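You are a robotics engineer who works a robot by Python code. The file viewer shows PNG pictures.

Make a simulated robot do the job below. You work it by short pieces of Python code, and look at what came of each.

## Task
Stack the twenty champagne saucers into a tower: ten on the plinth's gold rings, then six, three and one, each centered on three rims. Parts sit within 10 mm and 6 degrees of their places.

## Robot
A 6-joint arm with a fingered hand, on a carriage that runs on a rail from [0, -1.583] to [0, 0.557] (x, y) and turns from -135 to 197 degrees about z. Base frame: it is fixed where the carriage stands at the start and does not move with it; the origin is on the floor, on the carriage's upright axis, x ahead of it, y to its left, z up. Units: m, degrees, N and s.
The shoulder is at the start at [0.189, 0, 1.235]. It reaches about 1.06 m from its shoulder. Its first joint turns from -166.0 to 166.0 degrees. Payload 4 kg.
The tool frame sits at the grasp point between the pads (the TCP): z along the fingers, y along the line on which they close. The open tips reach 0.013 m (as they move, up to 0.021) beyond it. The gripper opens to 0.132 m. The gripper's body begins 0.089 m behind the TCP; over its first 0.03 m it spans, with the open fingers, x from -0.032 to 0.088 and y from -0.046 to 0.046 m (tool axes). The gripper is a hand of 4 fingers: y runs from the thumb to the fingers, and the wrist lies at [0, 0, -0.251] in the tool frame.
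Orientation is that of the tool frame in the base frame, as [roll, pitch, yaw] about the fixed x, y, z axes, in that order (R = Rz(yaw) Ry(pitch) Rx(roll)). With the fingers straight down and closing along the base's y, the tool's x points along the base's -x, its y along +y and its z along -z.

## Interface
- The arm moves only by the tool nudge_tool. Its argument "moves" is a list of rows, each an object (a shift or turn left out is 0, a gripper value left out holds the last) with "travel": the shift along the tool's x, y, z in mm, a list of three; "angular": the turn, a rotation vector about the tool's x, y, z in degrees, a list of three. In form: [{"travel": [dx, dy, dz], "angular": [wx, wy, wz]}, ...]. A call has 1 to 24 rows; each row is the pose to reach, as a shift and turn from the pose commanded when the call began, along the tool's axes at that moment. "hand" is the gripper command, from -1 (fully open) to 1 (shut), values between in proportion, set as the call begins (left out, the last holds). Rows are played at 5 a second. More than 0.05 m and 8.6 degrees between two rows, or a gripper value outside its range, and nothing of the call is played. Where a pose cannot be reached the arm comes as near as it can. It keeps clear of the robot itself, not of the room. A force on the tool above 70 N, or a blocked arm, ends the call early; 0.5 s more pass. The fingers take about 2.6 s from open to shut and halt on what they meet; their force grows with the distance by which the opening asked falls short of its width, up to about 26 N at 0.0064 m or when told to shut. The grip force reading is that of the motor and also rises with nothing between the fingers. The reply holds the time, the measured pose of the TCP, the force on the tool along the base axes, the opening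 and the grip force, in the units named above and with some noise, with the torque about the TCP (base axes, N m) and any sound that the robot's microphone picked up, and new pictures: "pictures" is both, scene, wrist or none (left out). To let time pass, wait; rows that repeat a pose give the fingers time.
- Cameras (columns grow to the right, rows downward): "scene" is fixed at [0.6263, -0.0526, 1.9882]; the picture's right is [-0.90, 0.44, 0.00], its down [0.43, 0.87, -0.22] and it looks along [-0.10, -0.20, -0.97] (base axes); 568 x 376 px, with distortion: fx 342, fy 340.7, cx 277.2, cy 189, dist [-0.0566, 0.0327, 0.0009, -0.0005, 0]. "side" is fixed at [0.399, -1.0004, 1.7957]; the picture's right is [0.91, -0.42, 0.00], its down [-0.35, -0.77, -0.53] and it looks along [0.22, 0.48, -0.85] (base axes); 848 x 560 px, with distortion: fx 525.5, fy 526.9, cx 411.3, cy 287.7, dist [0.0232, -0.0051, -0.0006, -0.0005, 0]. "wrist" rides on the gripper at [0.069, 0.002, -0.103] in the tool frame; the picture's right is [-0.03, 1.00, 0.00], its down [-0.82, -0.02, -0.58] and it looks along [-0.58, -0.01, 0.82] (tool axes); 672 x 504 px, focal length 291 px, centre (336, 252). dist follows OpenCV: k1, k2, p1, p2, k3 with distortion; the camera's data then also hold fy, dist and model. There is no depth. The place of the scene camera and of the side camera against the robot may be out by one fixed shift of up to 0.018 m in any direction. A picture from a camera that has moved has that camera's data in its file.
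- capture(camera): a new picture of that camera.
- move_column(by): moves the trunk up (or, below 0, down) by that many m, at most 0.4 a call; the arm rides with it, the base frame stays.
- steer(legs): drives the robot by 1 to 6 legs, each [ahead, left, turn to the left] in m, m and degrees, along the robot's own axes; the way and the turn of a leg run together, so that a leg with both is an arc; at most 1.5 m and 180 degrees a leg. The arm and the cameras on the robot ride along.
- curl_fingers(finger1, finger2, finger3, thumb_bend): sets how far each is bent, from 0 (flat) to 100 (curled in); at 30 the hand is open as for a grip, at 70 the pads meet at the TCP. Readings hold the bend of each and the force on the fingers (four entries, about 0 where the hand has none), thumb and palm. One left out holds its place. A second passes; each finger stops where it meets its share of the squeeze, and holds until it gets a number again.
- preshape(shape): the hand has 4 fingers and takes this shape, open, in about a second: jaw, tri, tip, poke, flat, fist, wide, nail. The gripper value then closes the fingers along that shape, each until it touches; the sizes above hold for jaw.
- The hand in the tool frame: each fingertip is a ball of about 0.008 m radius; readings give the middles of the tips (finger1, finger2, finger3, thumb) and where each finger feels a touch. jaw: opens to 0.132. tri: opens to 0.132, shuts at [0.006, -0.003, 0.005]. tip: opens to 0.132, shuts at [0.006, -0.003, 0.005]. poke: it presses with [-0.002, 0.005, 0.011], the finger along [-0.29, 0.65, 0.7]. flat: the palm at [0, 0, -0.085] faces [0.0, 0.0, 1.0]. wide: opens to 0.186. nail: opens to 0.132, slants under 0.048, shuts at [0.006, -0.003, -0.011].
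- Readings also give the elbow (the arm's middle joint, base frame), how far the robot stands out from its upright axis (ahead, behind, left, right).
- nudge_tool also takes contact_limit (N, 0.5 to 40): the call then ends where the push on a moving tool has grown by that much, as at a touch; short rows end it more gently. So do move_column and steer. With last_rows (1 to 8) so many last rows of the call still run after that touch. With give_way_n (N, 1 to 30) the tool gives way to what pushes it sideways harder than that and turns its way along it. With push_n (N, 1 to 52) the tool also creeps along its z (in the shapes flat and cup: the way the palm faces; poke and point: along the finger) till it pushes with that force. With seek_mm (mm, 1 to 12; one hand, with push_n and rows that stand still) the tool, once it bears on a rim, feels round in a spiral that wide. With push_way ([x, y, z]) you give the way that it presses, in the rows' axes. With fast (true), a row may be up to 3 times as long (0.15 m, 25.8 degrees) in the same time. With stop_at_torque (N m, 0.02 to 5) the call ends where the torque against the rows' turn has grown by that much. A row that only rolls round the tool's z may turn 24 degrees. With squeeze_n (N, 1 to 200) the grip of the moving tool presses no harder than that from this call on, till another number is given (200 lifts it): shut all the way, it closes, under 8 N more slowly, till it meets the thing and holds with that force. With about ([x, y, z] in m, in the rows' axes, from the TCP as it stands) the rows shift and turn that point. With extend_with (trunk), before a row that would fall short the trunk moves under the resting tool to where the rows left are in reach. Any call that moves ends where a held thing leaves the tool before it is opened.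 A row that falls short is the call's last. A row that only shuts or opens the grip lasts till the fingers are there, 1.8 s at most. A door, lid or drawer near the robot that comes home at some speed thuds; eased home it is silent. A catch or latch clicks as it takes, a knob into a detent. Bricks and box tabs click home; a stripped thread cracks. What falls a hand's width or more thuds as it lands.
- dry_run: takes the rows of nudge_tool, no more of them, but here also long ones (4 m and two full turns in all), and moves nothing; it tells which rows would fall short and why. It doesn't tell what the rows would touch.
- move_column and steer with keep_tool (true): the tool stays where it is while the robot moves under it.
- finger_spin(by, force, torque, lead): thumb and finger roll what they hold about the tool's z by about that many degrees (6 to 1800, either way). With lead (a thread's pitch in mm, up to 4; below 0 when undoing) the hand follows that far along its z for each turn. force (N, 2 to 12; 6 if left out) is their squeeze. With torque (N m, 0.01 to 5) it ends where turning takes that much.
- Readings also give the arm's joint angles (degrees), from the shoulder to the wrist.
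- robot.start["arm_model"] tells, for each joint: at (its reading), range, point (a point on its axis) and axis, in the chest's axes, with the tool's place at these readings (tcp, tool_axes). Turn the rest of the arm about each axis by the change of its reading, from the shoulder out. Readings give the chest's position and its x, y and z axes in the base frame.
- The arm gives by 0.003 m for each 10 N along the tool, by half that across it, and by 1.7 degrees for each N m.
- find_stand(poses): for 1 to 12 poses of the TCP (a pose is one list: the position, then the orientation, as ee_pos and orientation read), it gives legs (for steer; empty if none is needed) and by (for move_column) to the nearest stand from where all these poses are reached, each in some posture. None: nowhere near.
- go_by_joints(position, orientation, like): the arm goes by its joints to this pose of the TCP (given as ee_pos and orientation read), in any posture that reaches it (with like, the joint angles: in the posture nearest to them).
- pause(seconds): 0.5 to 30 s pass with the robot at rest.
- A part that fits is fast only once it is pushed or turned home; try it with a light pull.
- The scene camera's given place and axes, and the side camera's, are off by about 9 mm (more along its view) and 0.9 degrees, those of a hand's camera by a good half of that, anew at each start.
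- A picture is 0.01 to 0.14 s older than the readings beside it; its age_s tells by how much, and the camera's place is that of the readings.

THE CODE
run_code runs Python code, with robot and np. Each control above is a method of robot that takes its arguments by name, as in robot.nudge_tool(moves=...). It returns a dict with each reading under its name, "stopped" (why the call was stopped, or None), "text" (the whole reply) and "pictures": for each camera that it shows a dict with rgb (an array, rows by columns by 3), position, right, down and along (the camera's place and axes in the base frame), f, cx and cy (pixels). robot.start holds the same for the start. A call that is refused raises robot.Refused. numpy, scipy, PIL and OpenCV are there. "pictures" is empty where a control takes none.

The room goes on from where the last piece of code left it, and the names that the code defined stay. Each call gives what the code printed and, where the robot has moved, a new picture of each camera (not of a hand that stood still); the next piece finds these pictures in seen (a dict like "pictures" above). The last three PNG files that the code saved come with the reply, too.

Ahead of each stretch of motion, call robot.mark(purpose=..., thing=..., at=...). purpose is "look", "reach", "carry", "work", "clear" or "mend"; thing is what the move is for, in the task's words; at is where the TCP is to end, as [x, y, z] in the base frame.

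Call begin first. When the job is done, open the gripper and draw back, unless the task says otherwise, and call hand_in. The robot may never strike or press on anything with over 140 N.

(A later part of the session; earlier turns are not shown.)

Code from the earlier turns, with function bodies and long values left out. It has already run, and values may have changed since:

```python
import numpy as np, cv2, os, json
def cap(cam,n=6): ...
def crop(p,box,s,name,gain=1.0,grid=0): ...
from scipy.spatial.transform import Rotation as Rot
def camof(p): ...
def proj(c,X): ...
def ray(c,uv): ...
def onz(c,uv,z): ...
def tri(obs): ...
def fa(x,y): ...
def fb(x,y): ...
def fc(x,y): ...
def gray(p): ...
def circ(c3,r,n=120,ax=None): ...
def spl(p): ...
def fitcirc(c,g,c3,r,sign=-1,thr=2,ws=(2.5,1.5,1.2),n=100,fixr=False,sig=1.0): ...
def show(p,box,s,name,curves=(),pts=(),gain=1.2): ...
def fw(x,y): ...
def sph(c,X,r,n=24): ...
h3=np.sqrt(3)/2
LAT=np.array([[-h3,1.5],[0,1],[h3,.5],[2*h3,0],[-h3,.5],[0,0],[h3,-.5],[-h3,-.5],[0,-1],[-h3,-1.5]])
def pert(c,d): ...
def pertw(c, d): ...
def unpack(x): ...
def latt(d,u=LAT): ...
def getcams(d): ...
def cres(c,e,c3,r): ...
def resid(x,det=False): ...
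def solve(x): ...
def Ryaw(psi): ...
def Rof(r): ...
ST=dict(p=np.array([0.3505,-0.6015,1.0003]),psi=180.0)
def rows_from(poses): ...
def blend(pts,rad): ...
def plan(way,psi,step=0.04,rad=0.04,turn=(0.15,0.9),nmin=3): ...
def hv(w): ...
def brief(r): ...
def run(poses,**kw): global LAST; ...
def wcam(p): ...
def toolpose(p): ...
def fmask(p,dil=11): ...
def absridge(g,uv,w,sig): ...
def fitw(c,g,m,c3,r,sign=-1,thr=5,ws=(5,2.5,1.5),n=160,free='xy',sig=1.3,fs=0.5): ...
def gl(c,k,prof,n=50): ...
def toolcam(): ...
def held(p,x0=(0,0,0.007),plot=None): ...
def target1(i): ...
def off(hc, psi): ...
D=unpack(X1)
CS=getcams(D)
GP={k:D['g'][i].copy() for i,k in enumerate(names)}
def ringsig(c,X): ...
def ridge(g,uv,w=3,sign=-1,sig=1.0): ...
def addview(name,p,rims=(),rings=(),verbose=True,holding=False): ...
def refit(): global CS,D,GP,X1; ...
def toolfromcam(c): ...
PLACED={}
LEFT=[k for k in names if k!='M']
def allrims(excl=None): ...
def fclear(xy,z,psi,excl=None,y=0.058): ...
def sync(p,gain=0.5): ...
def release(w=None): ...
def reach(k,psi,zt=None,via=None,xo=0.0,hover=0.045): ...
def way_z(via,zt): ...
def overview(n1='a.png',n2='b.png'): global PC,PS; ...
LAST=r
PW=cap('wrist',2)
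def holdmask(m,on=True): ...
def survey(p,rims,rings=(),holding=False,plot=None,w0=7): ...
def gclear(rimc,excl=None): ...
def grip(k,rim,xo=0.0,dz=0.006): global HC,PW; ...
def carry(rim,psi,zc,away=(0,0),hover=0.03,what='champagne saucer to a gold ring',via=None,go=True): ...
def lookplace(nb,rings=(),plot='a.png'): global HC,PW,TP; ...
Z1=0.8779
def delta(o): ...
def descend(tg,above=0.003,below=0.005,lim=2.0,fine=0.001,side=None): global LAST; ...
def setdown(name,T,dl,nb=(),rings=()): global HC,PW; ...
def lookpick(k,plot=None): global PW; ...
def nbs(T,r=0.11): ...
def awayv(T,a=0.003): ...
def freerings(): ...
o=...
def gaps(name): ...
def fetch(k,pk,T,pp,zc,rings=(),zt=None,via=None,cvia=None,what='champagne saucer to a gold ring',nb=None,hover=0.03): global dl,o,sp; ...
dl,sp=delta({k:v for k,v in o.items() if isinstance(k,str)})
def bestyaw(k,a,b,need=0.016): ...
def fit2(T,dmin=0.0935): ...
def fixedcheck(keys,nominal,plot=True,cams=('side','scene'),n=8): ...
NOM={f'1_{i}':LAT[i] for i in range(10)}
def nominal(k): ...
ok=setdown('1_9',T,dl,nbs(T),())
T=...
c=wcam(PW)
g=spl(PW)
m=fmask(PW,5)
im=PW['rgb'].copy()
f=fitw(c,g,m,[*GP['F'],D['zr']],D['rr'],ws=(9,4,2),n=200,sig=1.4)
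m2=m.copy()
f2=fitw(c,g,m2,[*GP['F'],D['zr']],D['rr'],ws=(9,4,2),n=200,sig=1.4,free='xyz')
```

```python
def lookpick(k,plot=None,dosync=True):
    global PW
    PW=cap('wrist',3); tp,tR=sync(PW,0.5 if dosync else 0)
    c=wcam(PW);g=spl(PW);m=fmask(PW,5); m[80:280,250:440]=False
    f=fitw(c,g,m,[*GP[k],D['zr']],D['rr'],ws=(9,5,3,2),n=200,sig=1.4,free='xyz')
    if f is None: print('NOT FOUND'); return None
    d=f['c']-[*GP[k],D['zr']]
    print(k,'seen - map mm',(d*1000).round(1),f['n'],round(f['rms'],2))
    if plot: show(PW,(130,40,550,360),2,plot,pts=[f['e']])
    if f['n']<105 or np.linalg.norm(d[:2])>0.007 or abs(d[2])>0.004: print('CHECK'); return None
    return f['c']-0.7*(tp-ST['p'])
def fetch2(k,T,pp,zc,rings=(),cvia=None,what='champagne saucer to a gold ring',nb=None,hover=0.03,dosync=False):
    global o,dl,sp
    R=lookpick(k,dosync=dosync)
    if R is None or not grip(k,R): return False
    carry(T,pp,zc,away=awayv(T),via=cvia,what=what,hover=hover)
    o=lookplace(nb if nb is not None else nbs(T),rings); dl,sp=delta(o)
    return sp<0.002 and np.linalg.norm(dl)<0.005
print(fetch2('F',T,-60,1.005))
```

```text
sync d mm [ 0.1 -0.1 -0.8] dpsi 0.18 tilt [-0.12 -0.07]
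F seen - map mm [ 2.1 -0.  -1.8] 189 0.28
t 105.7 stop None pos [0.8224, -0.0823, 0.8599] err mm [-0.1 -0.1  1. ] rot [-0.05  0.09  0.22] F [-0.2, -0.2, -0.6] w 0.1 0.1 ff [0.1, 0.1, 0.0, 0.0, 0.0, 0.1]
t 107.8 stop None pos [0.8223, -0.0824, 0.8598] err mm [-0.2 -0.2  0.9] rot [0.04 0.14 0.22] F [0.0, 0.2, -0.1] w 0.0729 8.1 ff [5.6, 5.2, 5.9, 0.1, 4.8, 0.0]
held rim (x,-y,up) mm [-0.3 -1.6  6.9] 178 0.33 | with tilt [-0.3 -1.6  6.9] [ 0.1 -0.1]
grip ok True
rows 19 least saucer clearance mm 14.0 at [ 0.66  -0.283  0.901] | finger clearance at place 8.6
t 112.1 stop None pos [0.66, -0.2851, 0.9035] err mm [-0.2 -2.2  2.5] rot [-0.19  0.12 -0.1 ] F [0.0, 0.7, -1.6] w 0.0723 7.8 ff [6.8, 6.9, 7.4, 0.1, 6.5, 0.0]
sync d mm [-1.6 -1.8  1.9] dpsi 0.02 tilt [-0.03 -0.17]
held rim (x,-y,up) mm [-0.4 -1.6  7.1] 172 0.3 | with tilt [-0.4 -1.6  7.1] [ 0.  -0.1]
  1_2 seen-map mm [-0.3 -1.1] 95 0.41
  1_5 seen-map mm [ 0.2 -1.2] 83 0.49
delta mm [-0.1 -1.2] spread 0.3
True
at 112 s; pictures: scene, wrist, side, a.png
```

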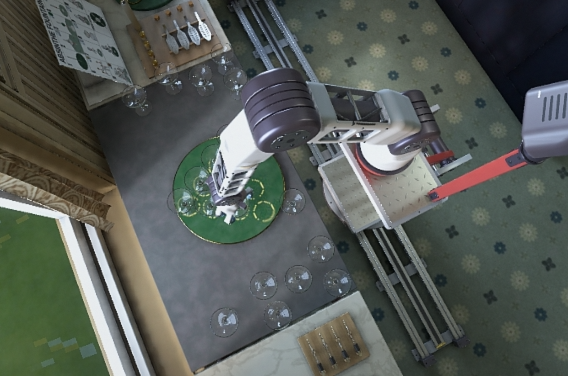

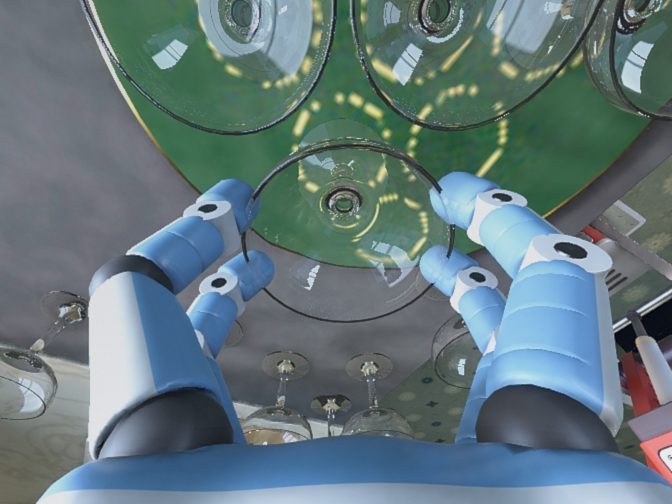

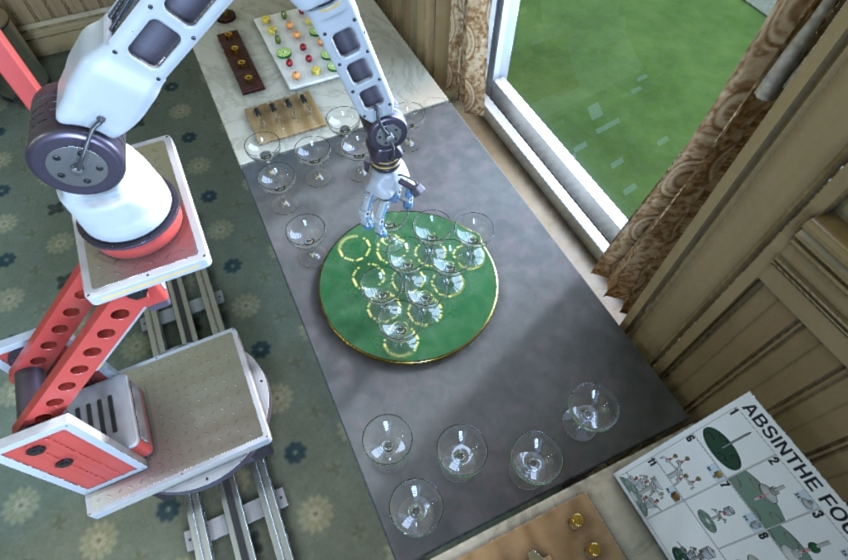

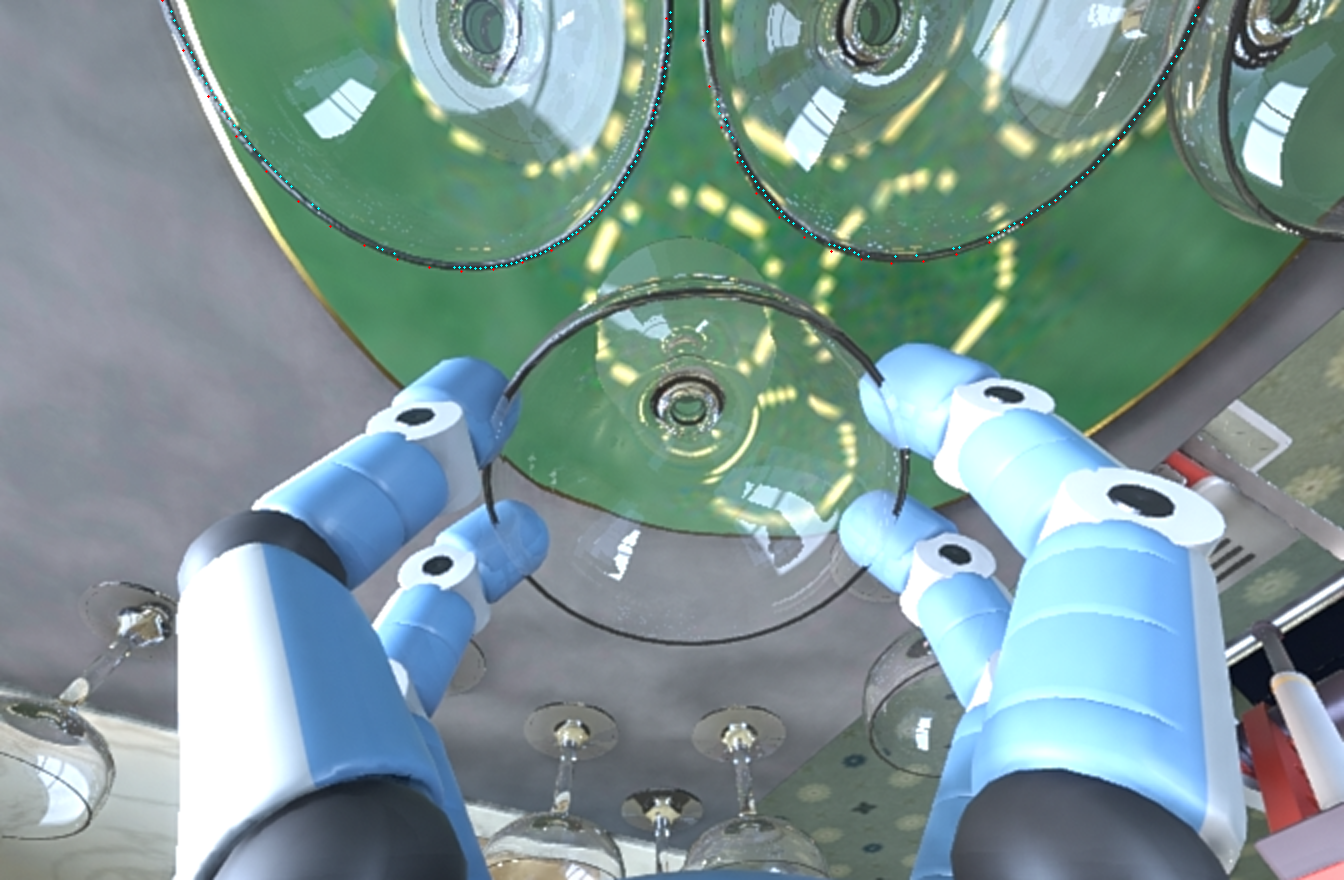

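```python
ok=setdown('1_1',T,dl,nbs(T),()); gaps('1_1')
if ok:
    release()
    u=np.array([-h3,.5])
    T=np.r_[target1(4)+0.003*u,Z1]
    print({k:(1000*np.array([(PLACED[k][:2]-T[:2])@u,(PLACED[k][:2]-T[:2])@[.5,h3]])).round(1) for k in nbs(T)})
    tg=np.r_[GP['I']+0.018*u,D['zr']]
    pl=plan([ST['p']+[0,0,0.06],tg+[0,0,0.06],tg+[0,0,-0.006]],-30)
    print(robot.dry_run(moves=rows_from(pl))['text'])
```

```text
t 115.1 stop stopped in row 13: the pos [0.6612, -0.285, 0.8706] err mm [-0.4  1.7  0. ] rot [-0.19  0.12 -0.11] F [-0.7, 0.3, 0.5] w 0.0718 8.3 ff [7.1, 7.1, 7.5, 0.0, 6.5, 0.1]
z vs expected mm -0.2
sync d mm [-1.1  2.9 -1.2] dpsi -0.01 tilt [-0.02 -0.18]
held rim (x,-y,up) mm [-0.3 -1.7  7.4] 176 0.34 | with tilt [-0.3 -1.8  7.5] [ 0.3 -0.1]
  1_2 seen-map mm [-0.2  0.2] 103 0.32
  1_5 seen-map mm [ 1.  -0.2] 62 0.47
delta mm [0.2 0.1] spread 0.7
rim - target mm [-1.5  1.6 -1.1]
centre distances mm {'1_2': 97.3, '1_5': 97.7}
t 116.8 stop None pos [0.6614, -0.2851, 0.8706] err mm [0.2 0.5 0.5] rot [-0.19  0.12 -0.01] F [0.0, 0.3, 0.2] w 0.1012 0.0 ff [0.1, 0.0, 0.1, 0.1, 0.1, 0.1]
{'1_5': array([-97. ,  -0.4]), '1_7': array([-50.1, -83.4]), '1_1': array([-47.7,  84. ])}
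would fall short: row 9, 10, 11, 12 (row 9: joint 3 at its end (1 is at the shoulder); short by 0.031 m and 4.0 degrees; the last pose is in reach with the trunk moved by 0.05 m; with extend_with the robot looks for a place from which the rows are in reach)
fingertips at the last pose, as now bent (base frame): [[0.452, -0.269, 0.854], [0.421, -0.25, 0.854], [0.479, -0.151, 0.854], [0.511, -0.168, 0.855]]
at 117 s; pictures: scene, wrist, side
```

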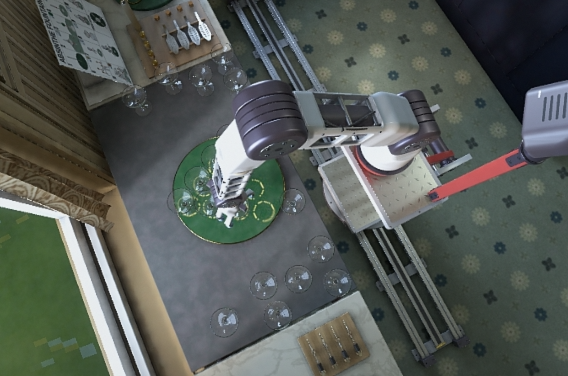

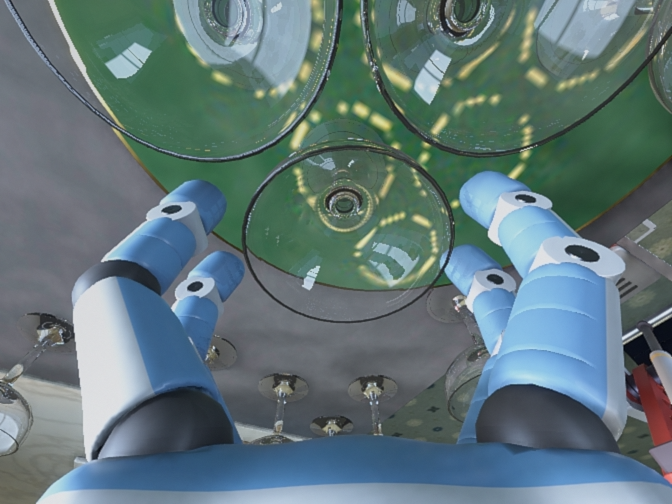

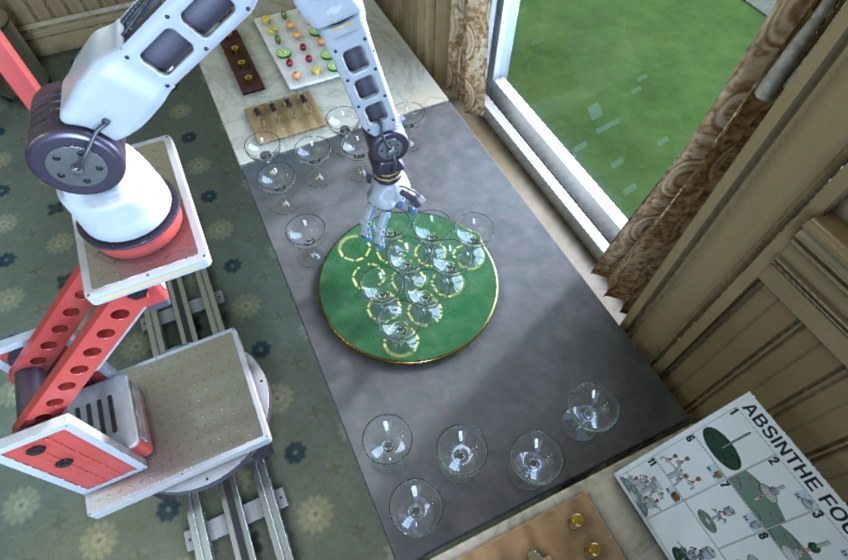

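```python
T4=T.copy(); XO=0.019
reach('E',-30,xo=XO)
RE=lookpick('E',plot='a.png')
```

```text
finger clearance mm 45.7
t 120.1 stop None pos [0.8351, 0.0472, 0.9095] err mm [ 2.2 -0.9 -1.6] rot [-0.45  0.03 -0.  ] F [0.6, -1.0, -0.7] w 0.1013 0.1 ff [0.0, 0.0, 0.1, 0.1, 0.0, 0.0]
sync d mm [ 2.4  0.  -2.3] dpsi 0.08 tilt [-0.08 -0.49]
E seen - map mm [ 3.   0.2 -1.2] 200 0.26
at 120 s; pictures: scene, wrist, side, a.png
```

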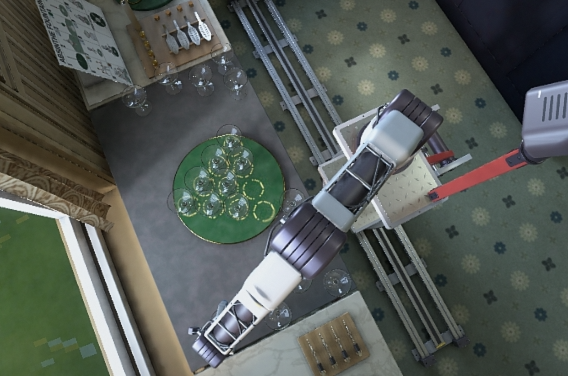

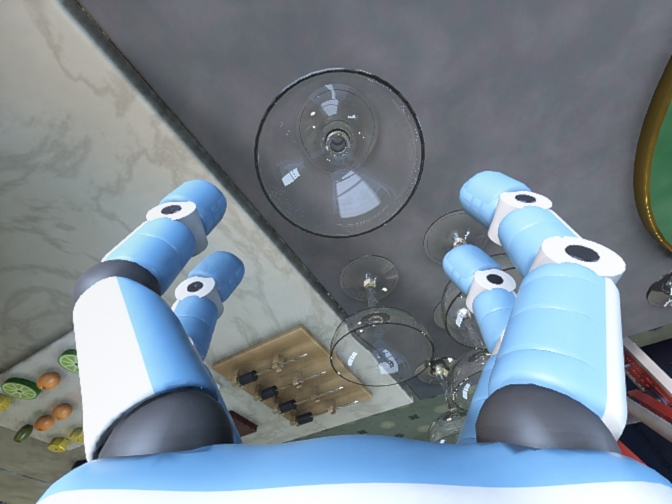

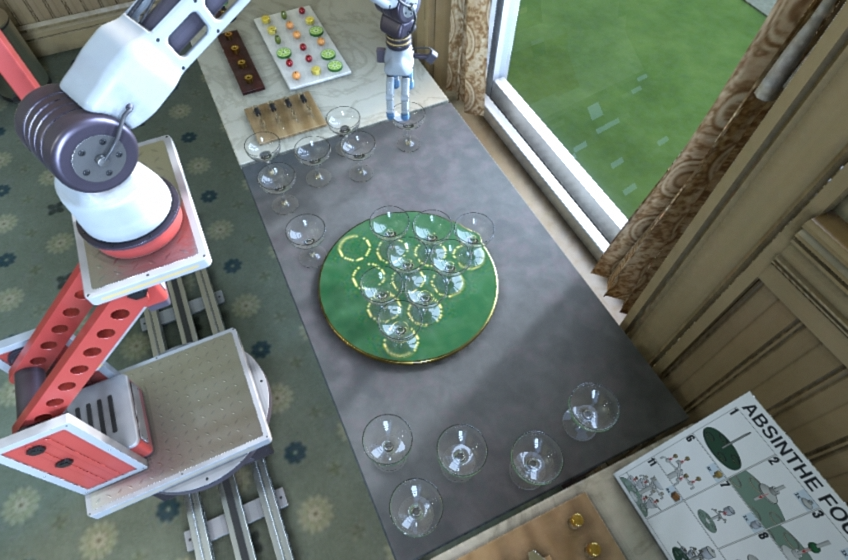

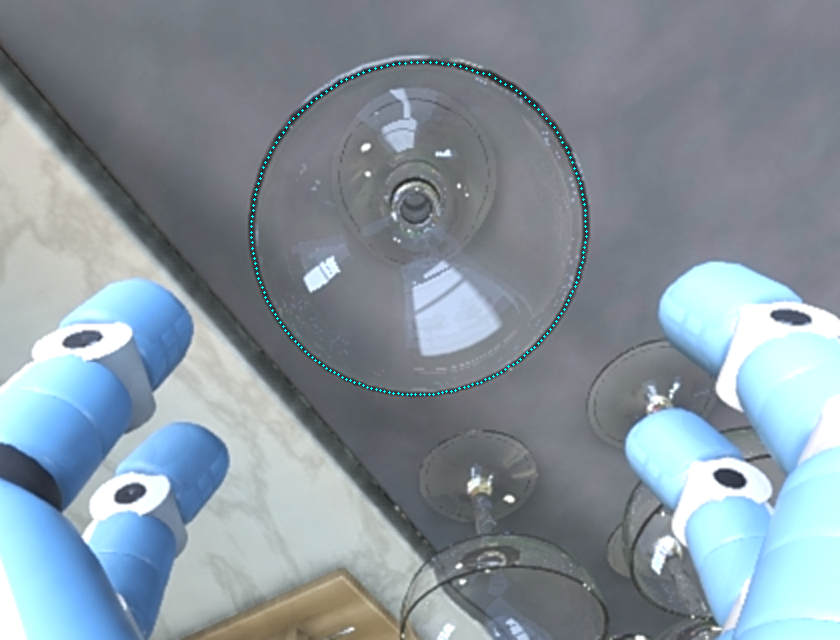

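```python
PEND=np.zeros(3)
def rows_from(poses):
    R0=Ryaw(ST['psi']);out=[];n=len(poses)
    for i,(p,psi) in enumerate(poses):
        Rn=Rot.from_rotvec(np.radians(PEND)*(i+1)/n).as_matrix()@Ryaw(psi)
        w=Rot.from_matrix(R0.T@Rn).as_rotvec(degrees=True)
        out.append(dict(travel=(R0.T@(np.array(p)-ST['p'])*1000).round(2).tolist(),angular=w.round(3).tolist()))
    return out
tg=np.r_[RE[:2]-XO*Ryaw(ST['psi'])[:2,0],RE[2]-0.006]
PEND[:]=[0.22,0,0]
run(plan([tg],ST['psi'],step=0.022,nmin=4)); PEND[:]=0
PW=cap('wrist',2); HC0,_=held(PW,x0=(XO,0,0.006))
r=run([(ST['p'].copy(),ST['psi'])],hand=1,squeeze_n=8)
print(r['fingertips'],r.get('touch'),r['bend'])
PW=cap('wrist',3); HC,ht=held(PW,x0=HC0); sync(PW,0.4)
show(PW,(160,50,520,340),3,'a.png',curves=[proj(toolcam(),circ(HC-[0,0,0.104],0.0345,50))])
```

```text
t 121.4 stop None pos [0.8362, 0.0467, 0.8563] err mm [ 1.1 -1.6 -3.4] rot [-0.    0.   -0.04] F [0.0, 0.6, 0.1] w 0.1013 0.0 ff [0.0, 0.0, 0.0, 0.0, 0.0, 0.0]
held rim (x,-y,up) mm [18.1  0.4  7.7] 222 0.36 | with tilt [18.   0.3  7.9] [ 0.3 -0.4]
t 122.9 stop None pos [0.8362, 0.0468, 0.8567] err mm [ 1.1 -1.5 -3. ] rot [ 0.09 -0.05 -0.14] F [-0.3, -0.6, 0.6] w 0.0789 0.0 ff [0.1, 0.1, 0.1, 0.0, 0.1, 0.1]
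[[0.0182, 0.0515, 0.0059], [-0.0184, 0.0441, 0.0053], [-0.0177, -0.0402, 0.0052], [0.0192, -0.0523, 0.0053]] None [44.0, 48.0, 50.0, 45.0]
held rim (x,-y,up) mm [18.   0.4  7.3] 212 0.33 | with tilt [18.1  0.3  7.4] [ 0.2 -0.1]
sync d mm [ 0.4 -1.3 -2.2] dpsi 0.04 tilt [-0.02 -0.05]
at 123 s; pictures: scene, wrist, side, a.png
```

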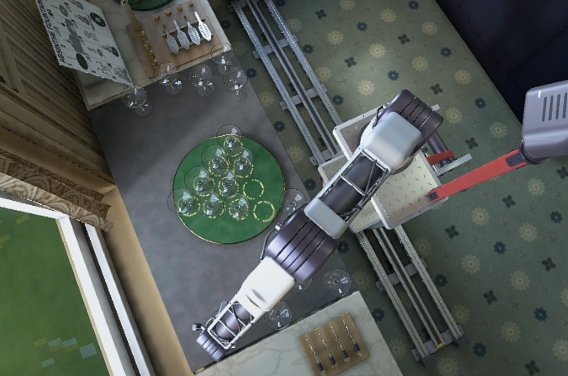

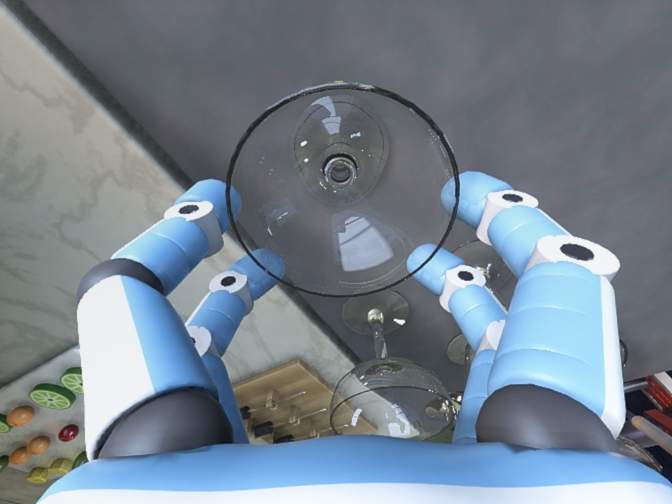

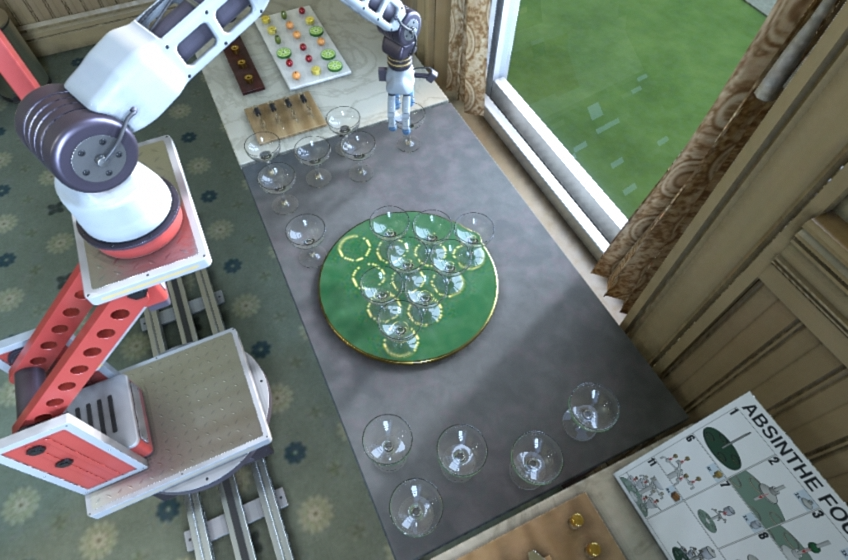

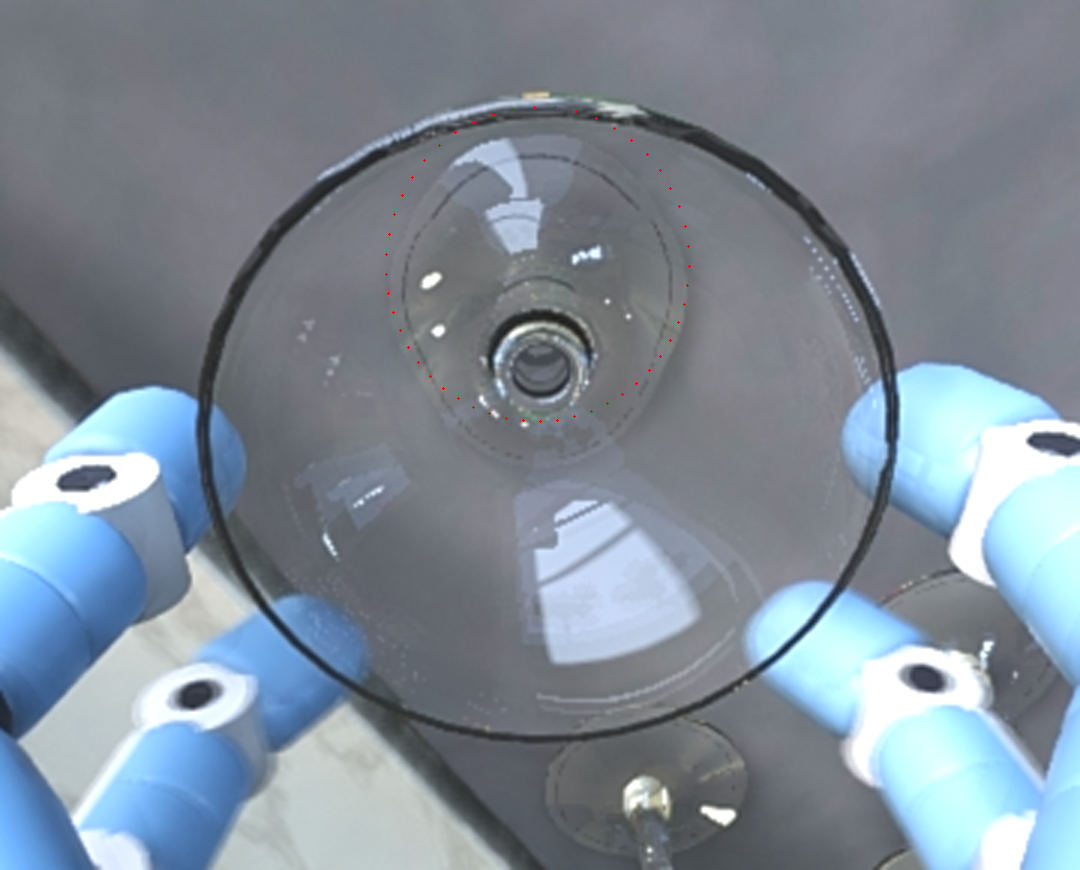

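```python
r=robot.pause(seconds=1.0); brief(r)
print(r['fingertips'],r.get('touch'),r['bend'])
PW=cap('wrist',3); HC,ht=held(PW,x0=HC0)
```

```text
t 125.0 stop None pos [0.8362, 0.0469, 0.8567] err mm [ 0.9 -0.9 -2.1] rot [ 0.09 -0.05 -0.06] F [0.1, 0.4, 0.3] w 0.0677 7.7 ff [6.3, 5.9, 5.1, 0.0, 8.0, 0.1]
[[0.0182, 0.0502, 0.0059], [-0.0181, 0.0316, 0.0054], [-0.0177, -0.0287, 0.0052], [0.0187, -0.0479, 0.0046]] [[0.0195, 0.0452, 0.005], [-0.0145, 0.028, 0.0047], [-0.014, -0.0249, 0.004], [0.0165, -0.0421, 0.0001]] [44.0, 55.0, 58.0, 47.0]
held rim (x,-y,up) mm [19.  -1.1  7.8] 177 0.34 | with tilt [19.  -1.2  7.8] [0.3 0. ]
at 125 s; pictures: scene, wrist, side
```

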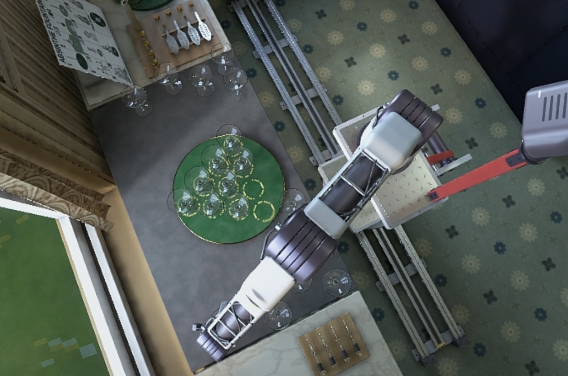

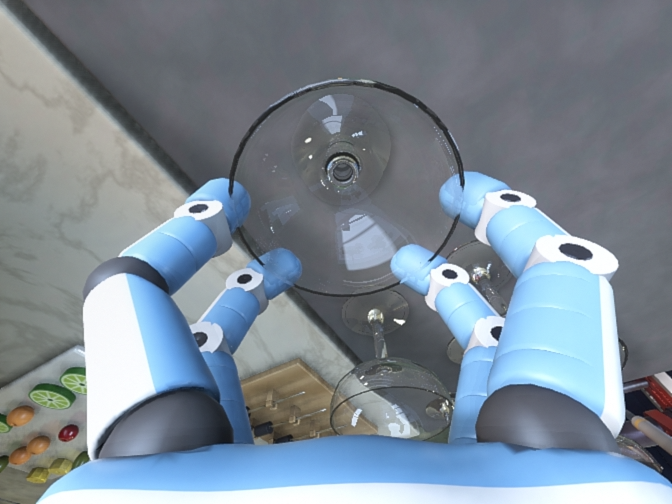

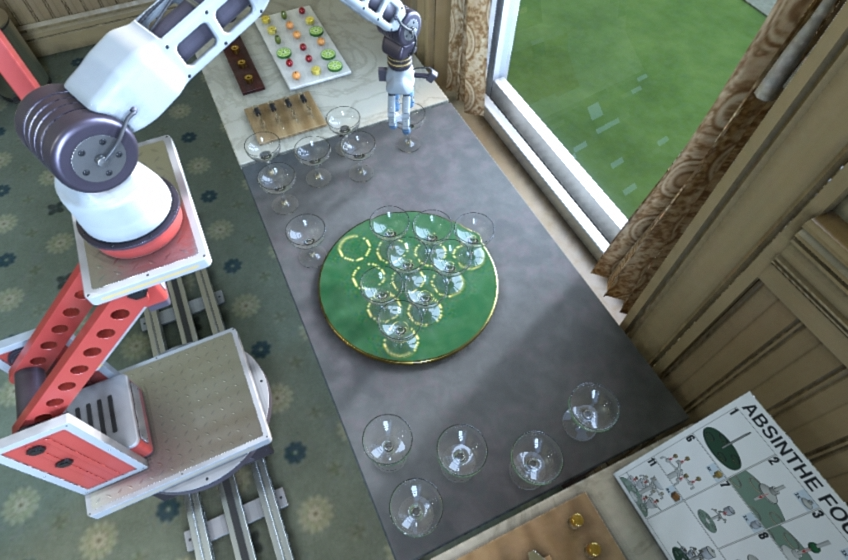

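```python
LEFT.remove('E')
robot.mark(purpose='carry',thing='champagne saucer to a gold ring',at=(T4-off(HC,-29)).round(3).tolist())
r=run(plan([ST['p']+[0,0,0.02]],ST['psi'],step=0.012,nmin=3))
PW=cap('wrist',3); HC1,ht=held(PW,x0=HC); print(r['fingertips'])
if np.linalg.norm(HC1-HC)<0.001 and np.abs(ht[3:]).max()<np.radians(1.2):
    HC=HC1
    carry(T4,-29,1.005,away=0.002*u,hover=0.028)
    o=lookplace(nbs(T4),()); dl,sp=delta(o); print(LAST['fingertips'])
```

```text
t 126.1 stop None pos [0.8369, 0.0466, 0.8786] err mm [ 1.6 -1.2 -0.2] rot [ 0.09 -0.05 -0.06] F [-0.3, -0.2, -0.9] w 0.0677 8.2 ff [6.5, 5.8, 5.0, 0.1, 8.1, 0.1]
held rim (x,-y,up) mm [19.1 -1.1  7.8] 177 0.34 | with tilt [19.1 -1.2  7.7] [0.4 0.4]
[[0.0182, 0.0502, 0.0059], [-0.0181, 0.0316, 0.0054], [-0.0177, -0.0287, 0.0052], [0.0187, -0.0479, 0.0046]]
rows 20 least saucer clearance mm 22.8 at [ 0.557 -0.322  0.898] | finger clearance at place -0.3
t 130.5 stop None pos [0.5578, -0.3228, 0.8982] err mm [ 0.4 -0.7  0.1] rot [0.05 0.09 0.  ] F [-0.9, 0.6, -1.1] w 0.0675 7.8 ff [6.3, 5.8, 4.5, 0.0, 8.1, 0.0]
sync d mm [-1.   0.3  0.2] dpsi -0.06 tilt [-0.13 -0.01]
held rim (x,-y,up) mm [19.9 -1.1  8. ] 158 0.43 | with tilt [19.8 -1.1  7.7] [0.3 0.5]
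  1_5 seen-map mm [ 0.4 -0.1] 43 0.39
  1_7 seen-map mm [ 1.  -0.4] 99 0.38
  1_1 seen-map mm [ 0.7 -0.6] 110 0.35
delta mm [ 0.8 -0.4] spread 0.4
[[0.0182, 0.0502, 0.0059], [-0.0181, 0.0316, 0.0054], [-0.0182, -0.0272, 0.0059], [0.0187, -0.0479, 0.0046]]
at 130 s; pictures: scene, wrist, side, a.png
```

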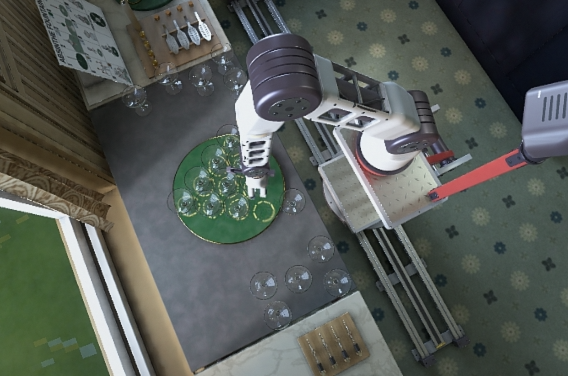

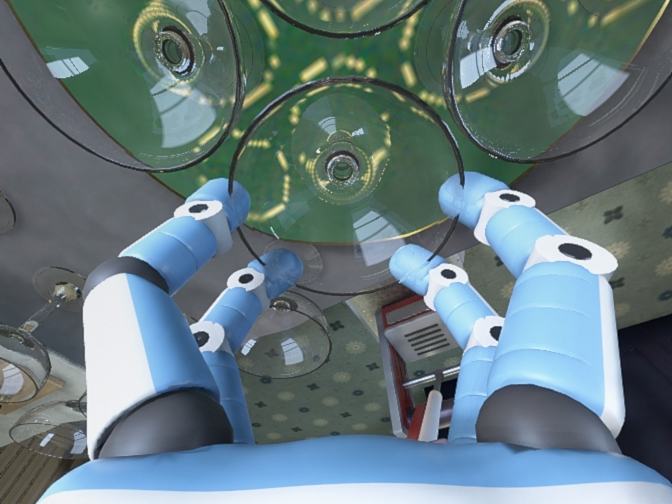

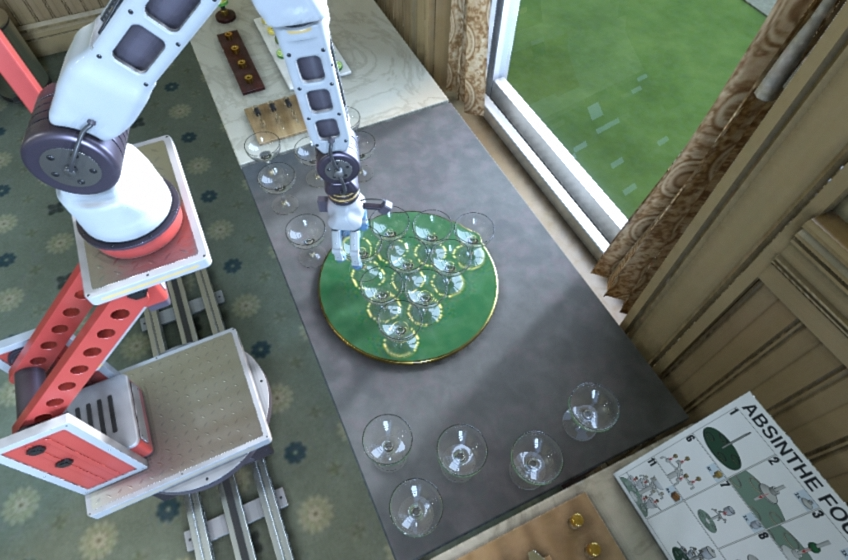

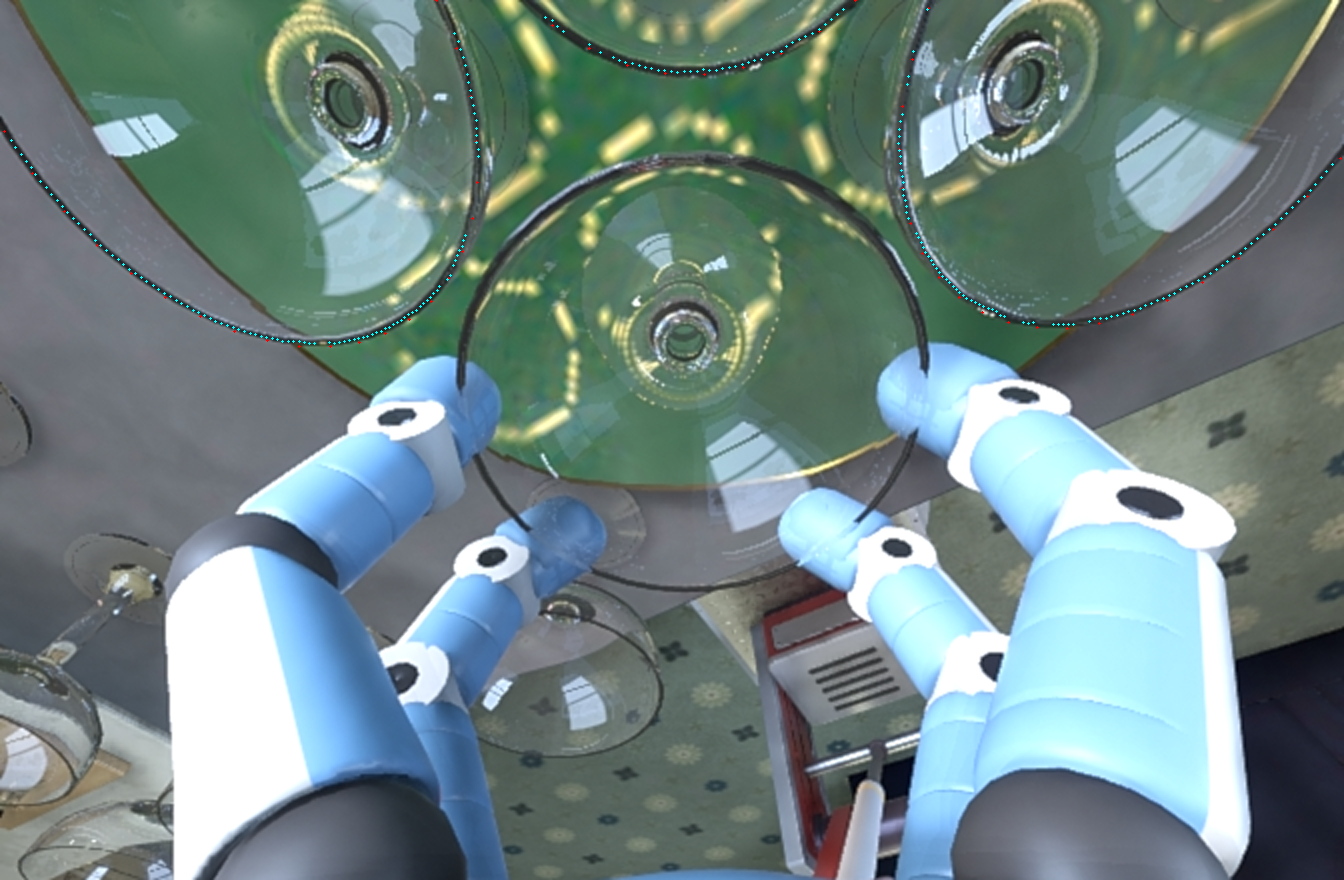

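```python
tc=toolcam()
def onx(uv,x):
    d=ray(tc,uv); return tc['t']+d*((x-tc['t'][0])/d[:,0])[:,None]
for x in (0.027,0.029):
    print(x,(onx([(509,197.5),(198.5,208.5),(535,200),(174,213),(510,190),(200,201),(575,251)],x)*1000).round(1).tolist())
a=np.radians(ST['psi']);Rm=np.array([[np.cos(a),np.sin(a)],[-np.sin(a),np.cos(a)]])
tgt=T4[:2]-off(HC,ST['psi'])[:2]
for k in nbs(T4): print(k,(Rm@(o[k]['c'][:2]-dl-tgt)*1000).round(1))
crop(PW,(420,140,600,280),7,'a.png',1.0,10)
```

```text
0.027 [[27.0, -58.8, 14.5], [27.0, 50.9, 17.1], [27.0, -66.6, 17.0], [27.0, 58.2, 20.1], [27.0, -62.3, 8.2], [27.0, 52.7, 10.9], [27.0, -60.0, 47.5]]
0.029 [[29.0, -56.2, 18.7], [29.0, 48.7, 21.2], [29.0, -63.6, 21.1], [29.0, 55.7, 24.0], [29.0, -59.5, 12.6], [29.0, 50.5, 15.3], [29.0, -57.2, 50.3]]
1_5 [116.3  -3. ]
1_7 [ 68.8 -85.2]
1_1 [69.  81.8]
at 130 s; pictures: a.png
```

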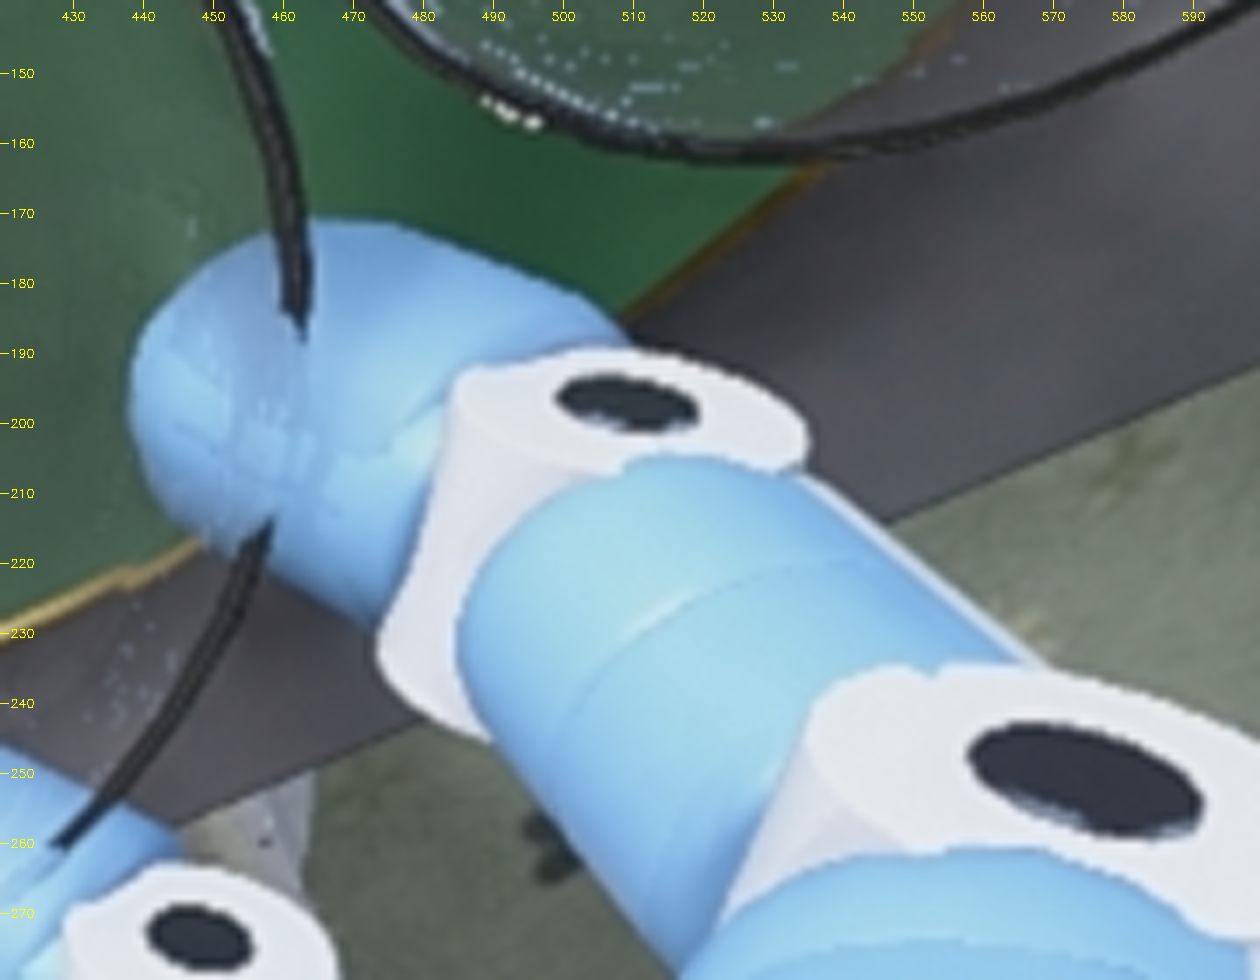

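```python
def holdmask(m,on=True):
    if not on: return m
    uv=proj(toolcam(),circ(HC,0.049,60)).round().astype(np.int32)
    return m|(cv2.fillPoly(np.zeros(m.shape,np.uint8),[uv],1)>0)
ok=setdown('1_4',T4,dl,nbs(T4),()); gaps('1_4'); print(ok,(PLACED['1_4'][:2]-nominal('1_4'))*1000)
crop(PW,(100,40,580,330),3,'a.png',1.0)
```

```text
t 133.4 stop stopped in row 12: the pos [0.5593, -0.3217, 0.8704] err mm [0.1 1.5 0. ] rot [ 0.   -0.   -0.07] F [-1.2, 0.1, 0.7] w 0.0669 8.3 ff [6.5, 5.8, 4.7, 0.0, 8.6, 0.0]
z vs expected mm 0.5
sync d mm [-0.9  2.6 -1.1] dpsi 0.03 tilt [ 0.02 -0.04]
held rim (x,-y,up) mm [19.8 -1.   8.1] 152 0.36 | with tilt [19.7 -0.9  8.2] [ 0.  -0.2]
  1_5 not fitted
  1_7 seen-map mm [1.9 0.4] 70 0.43
  1_1 seen-map mm [ 1.2 -0.1] 74 0.45
delta mm [1.6 0.1] spread 0.4
rim - target mm [-1.6  2.2 -0.5]
centre distances mm {'1_5': 99.5, '1_7': 99.6, '1_1': 96.9}
True [-5.96755439  4.69680409]
at 133 s; pictures: scene, wrist, side, a.png
```

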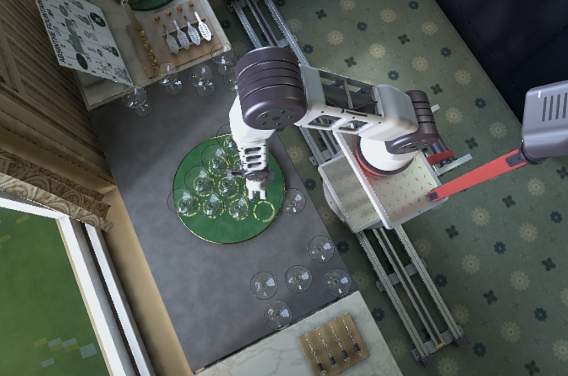

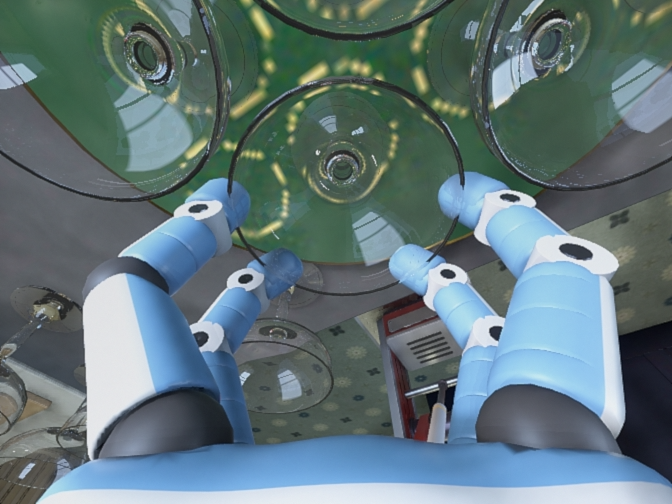

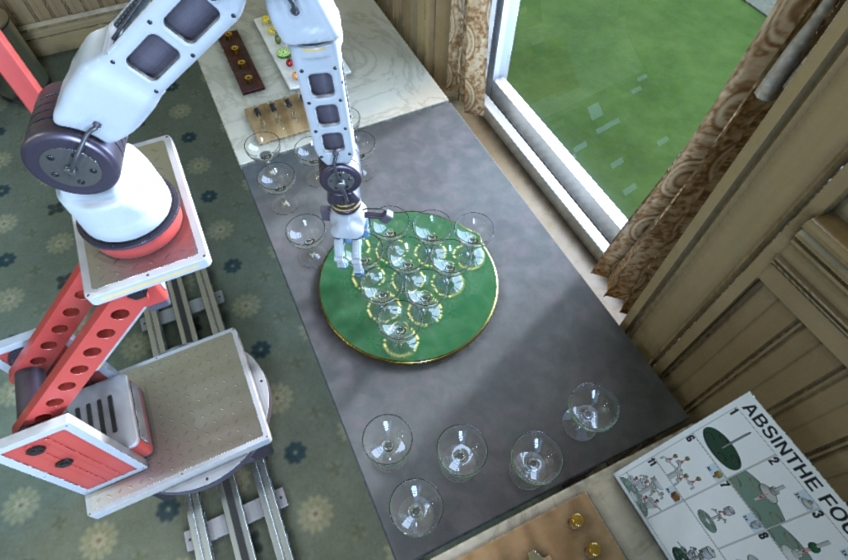

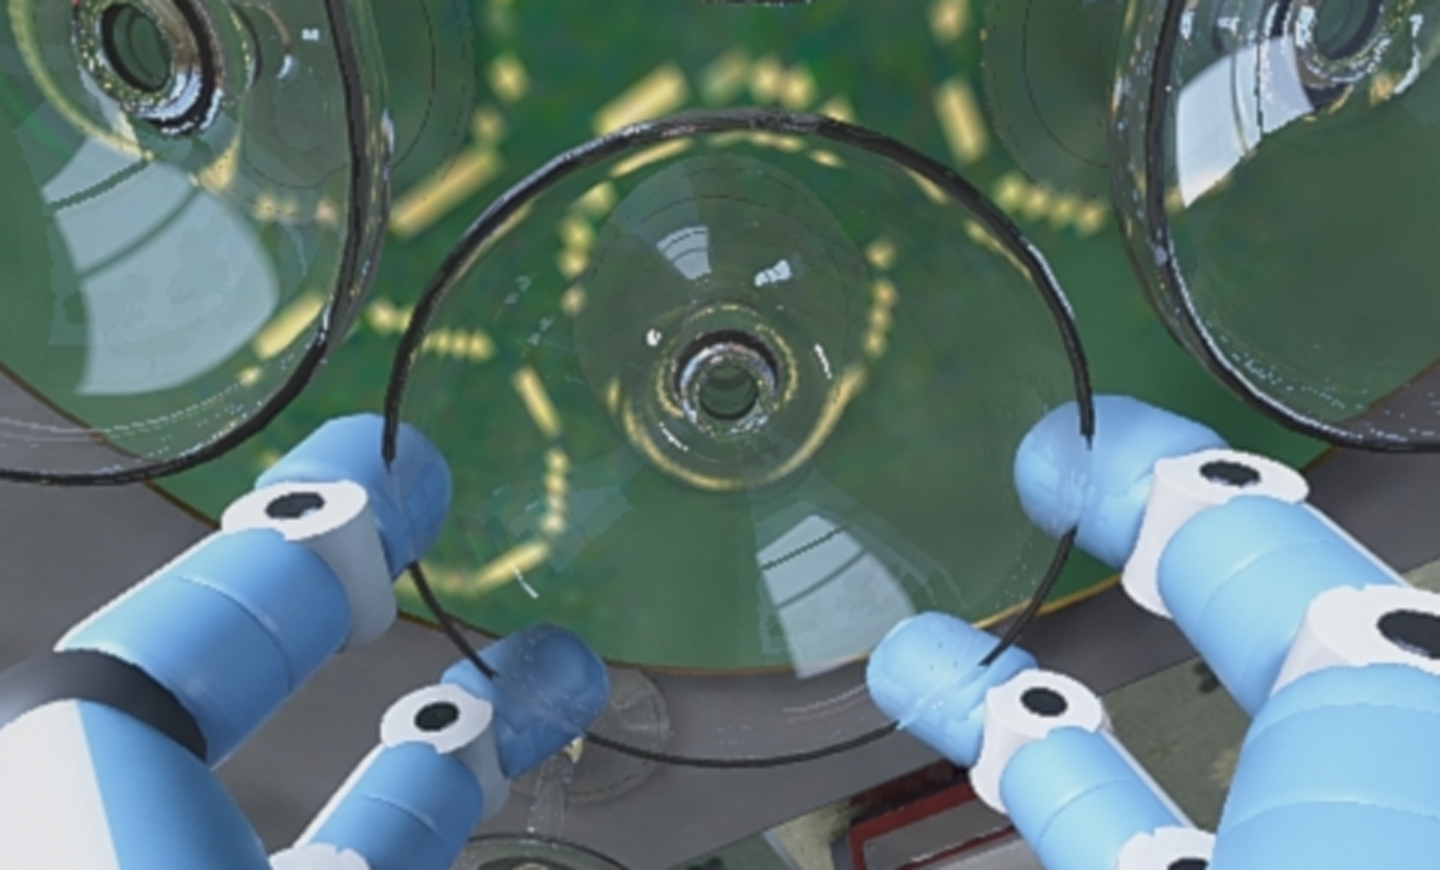

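```python
p0=ST['p'].copy(); sh=np.array([0.0020,-0.0024,0]); zc=LAST['ee_pos'][2]
poses=[(p0+[0,0,0.0015],ST['psi']),(p0+0.5*sh+[0,0,0.002],ST['psi']),(p0+sh+[0,0,0.002],ST['psi'])]+[(p0+sh+[0,0,z],ST['psi']) for z in (0.001,0,-0.001,-0.002,-0.003)]
r=robot.nudge_tool(moves=rows_from(poses),contact_limit=2.0); LAST=r
ST['p']=p0+sh; ST['p'][2]=r['ee_pos'][2]; brief(r); print('z change mm',(r['ee_pos'][2]-zc)*1000)
def measure(name,T,nb):
    global PW
    PW=cap('wrist',3); tp,tR=sync(PW,0.4); hc,ht=held(PW,x0=HC)
    o=survey(PW,{k:PLACED[k] for k in nb},(),holding=True,w0=5); d2=delta(o)[0]
    a=np.degrees(np.arctan2(tR[1,0],tR[0,0])); q=tp+off(hc,a); q[:2]-=d2
    PLACED[name]=np.r_[q[:2],T[2]]; print('from nominal mm',((q[:2]-nominal(name))*1000).round(1)); gaps(name)
measure('1_4',T4,['1_5','1_7','1_1'])
crop(PW,(100,40,580,330),3,'a.png',1.0)
```

```text
t 135.4 stop stopped in row 7: the force on the tool changed by as much as was asked; the commanded pose now lies on the row's line, as far along as the tool got pos [0.561, -0.3255, 0.8711] err mm [ 0.1 -1.   0. ] rot [0.05 0.09 0.01] F [0.5, 0.0, -0.2] w 0.0667 8.2 ff [6.2, 5.8, 5.2, 0.0, 8.2, 0.0]
z change mm 0.7000000000000339
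sync d mm [-1.6  0.6 -2. ] dpsi -0.03 tilt [-0.11  0.09]
held rim (x,-y,up) mm [20.  -0.8  8.6] 158 0.46 | with tilt [20.  -1.   8.7] [ 0.8 -0.1]
  1_5 not fitted
  1_7 seen-map mm [0.4 0.8] 73 0.48
  1_1 seen-map mm [-0.5 -0.3] 72 0.25
delta mm [-0.1  0.3] spread 0.5
from nominal mm [-3.1  1.2]
centre distances mm {'1_5': 95.3, '1_7': 96.0, '1_1': 96.3}
at 135 s; pictures: scene, wrist, side, a.png
```

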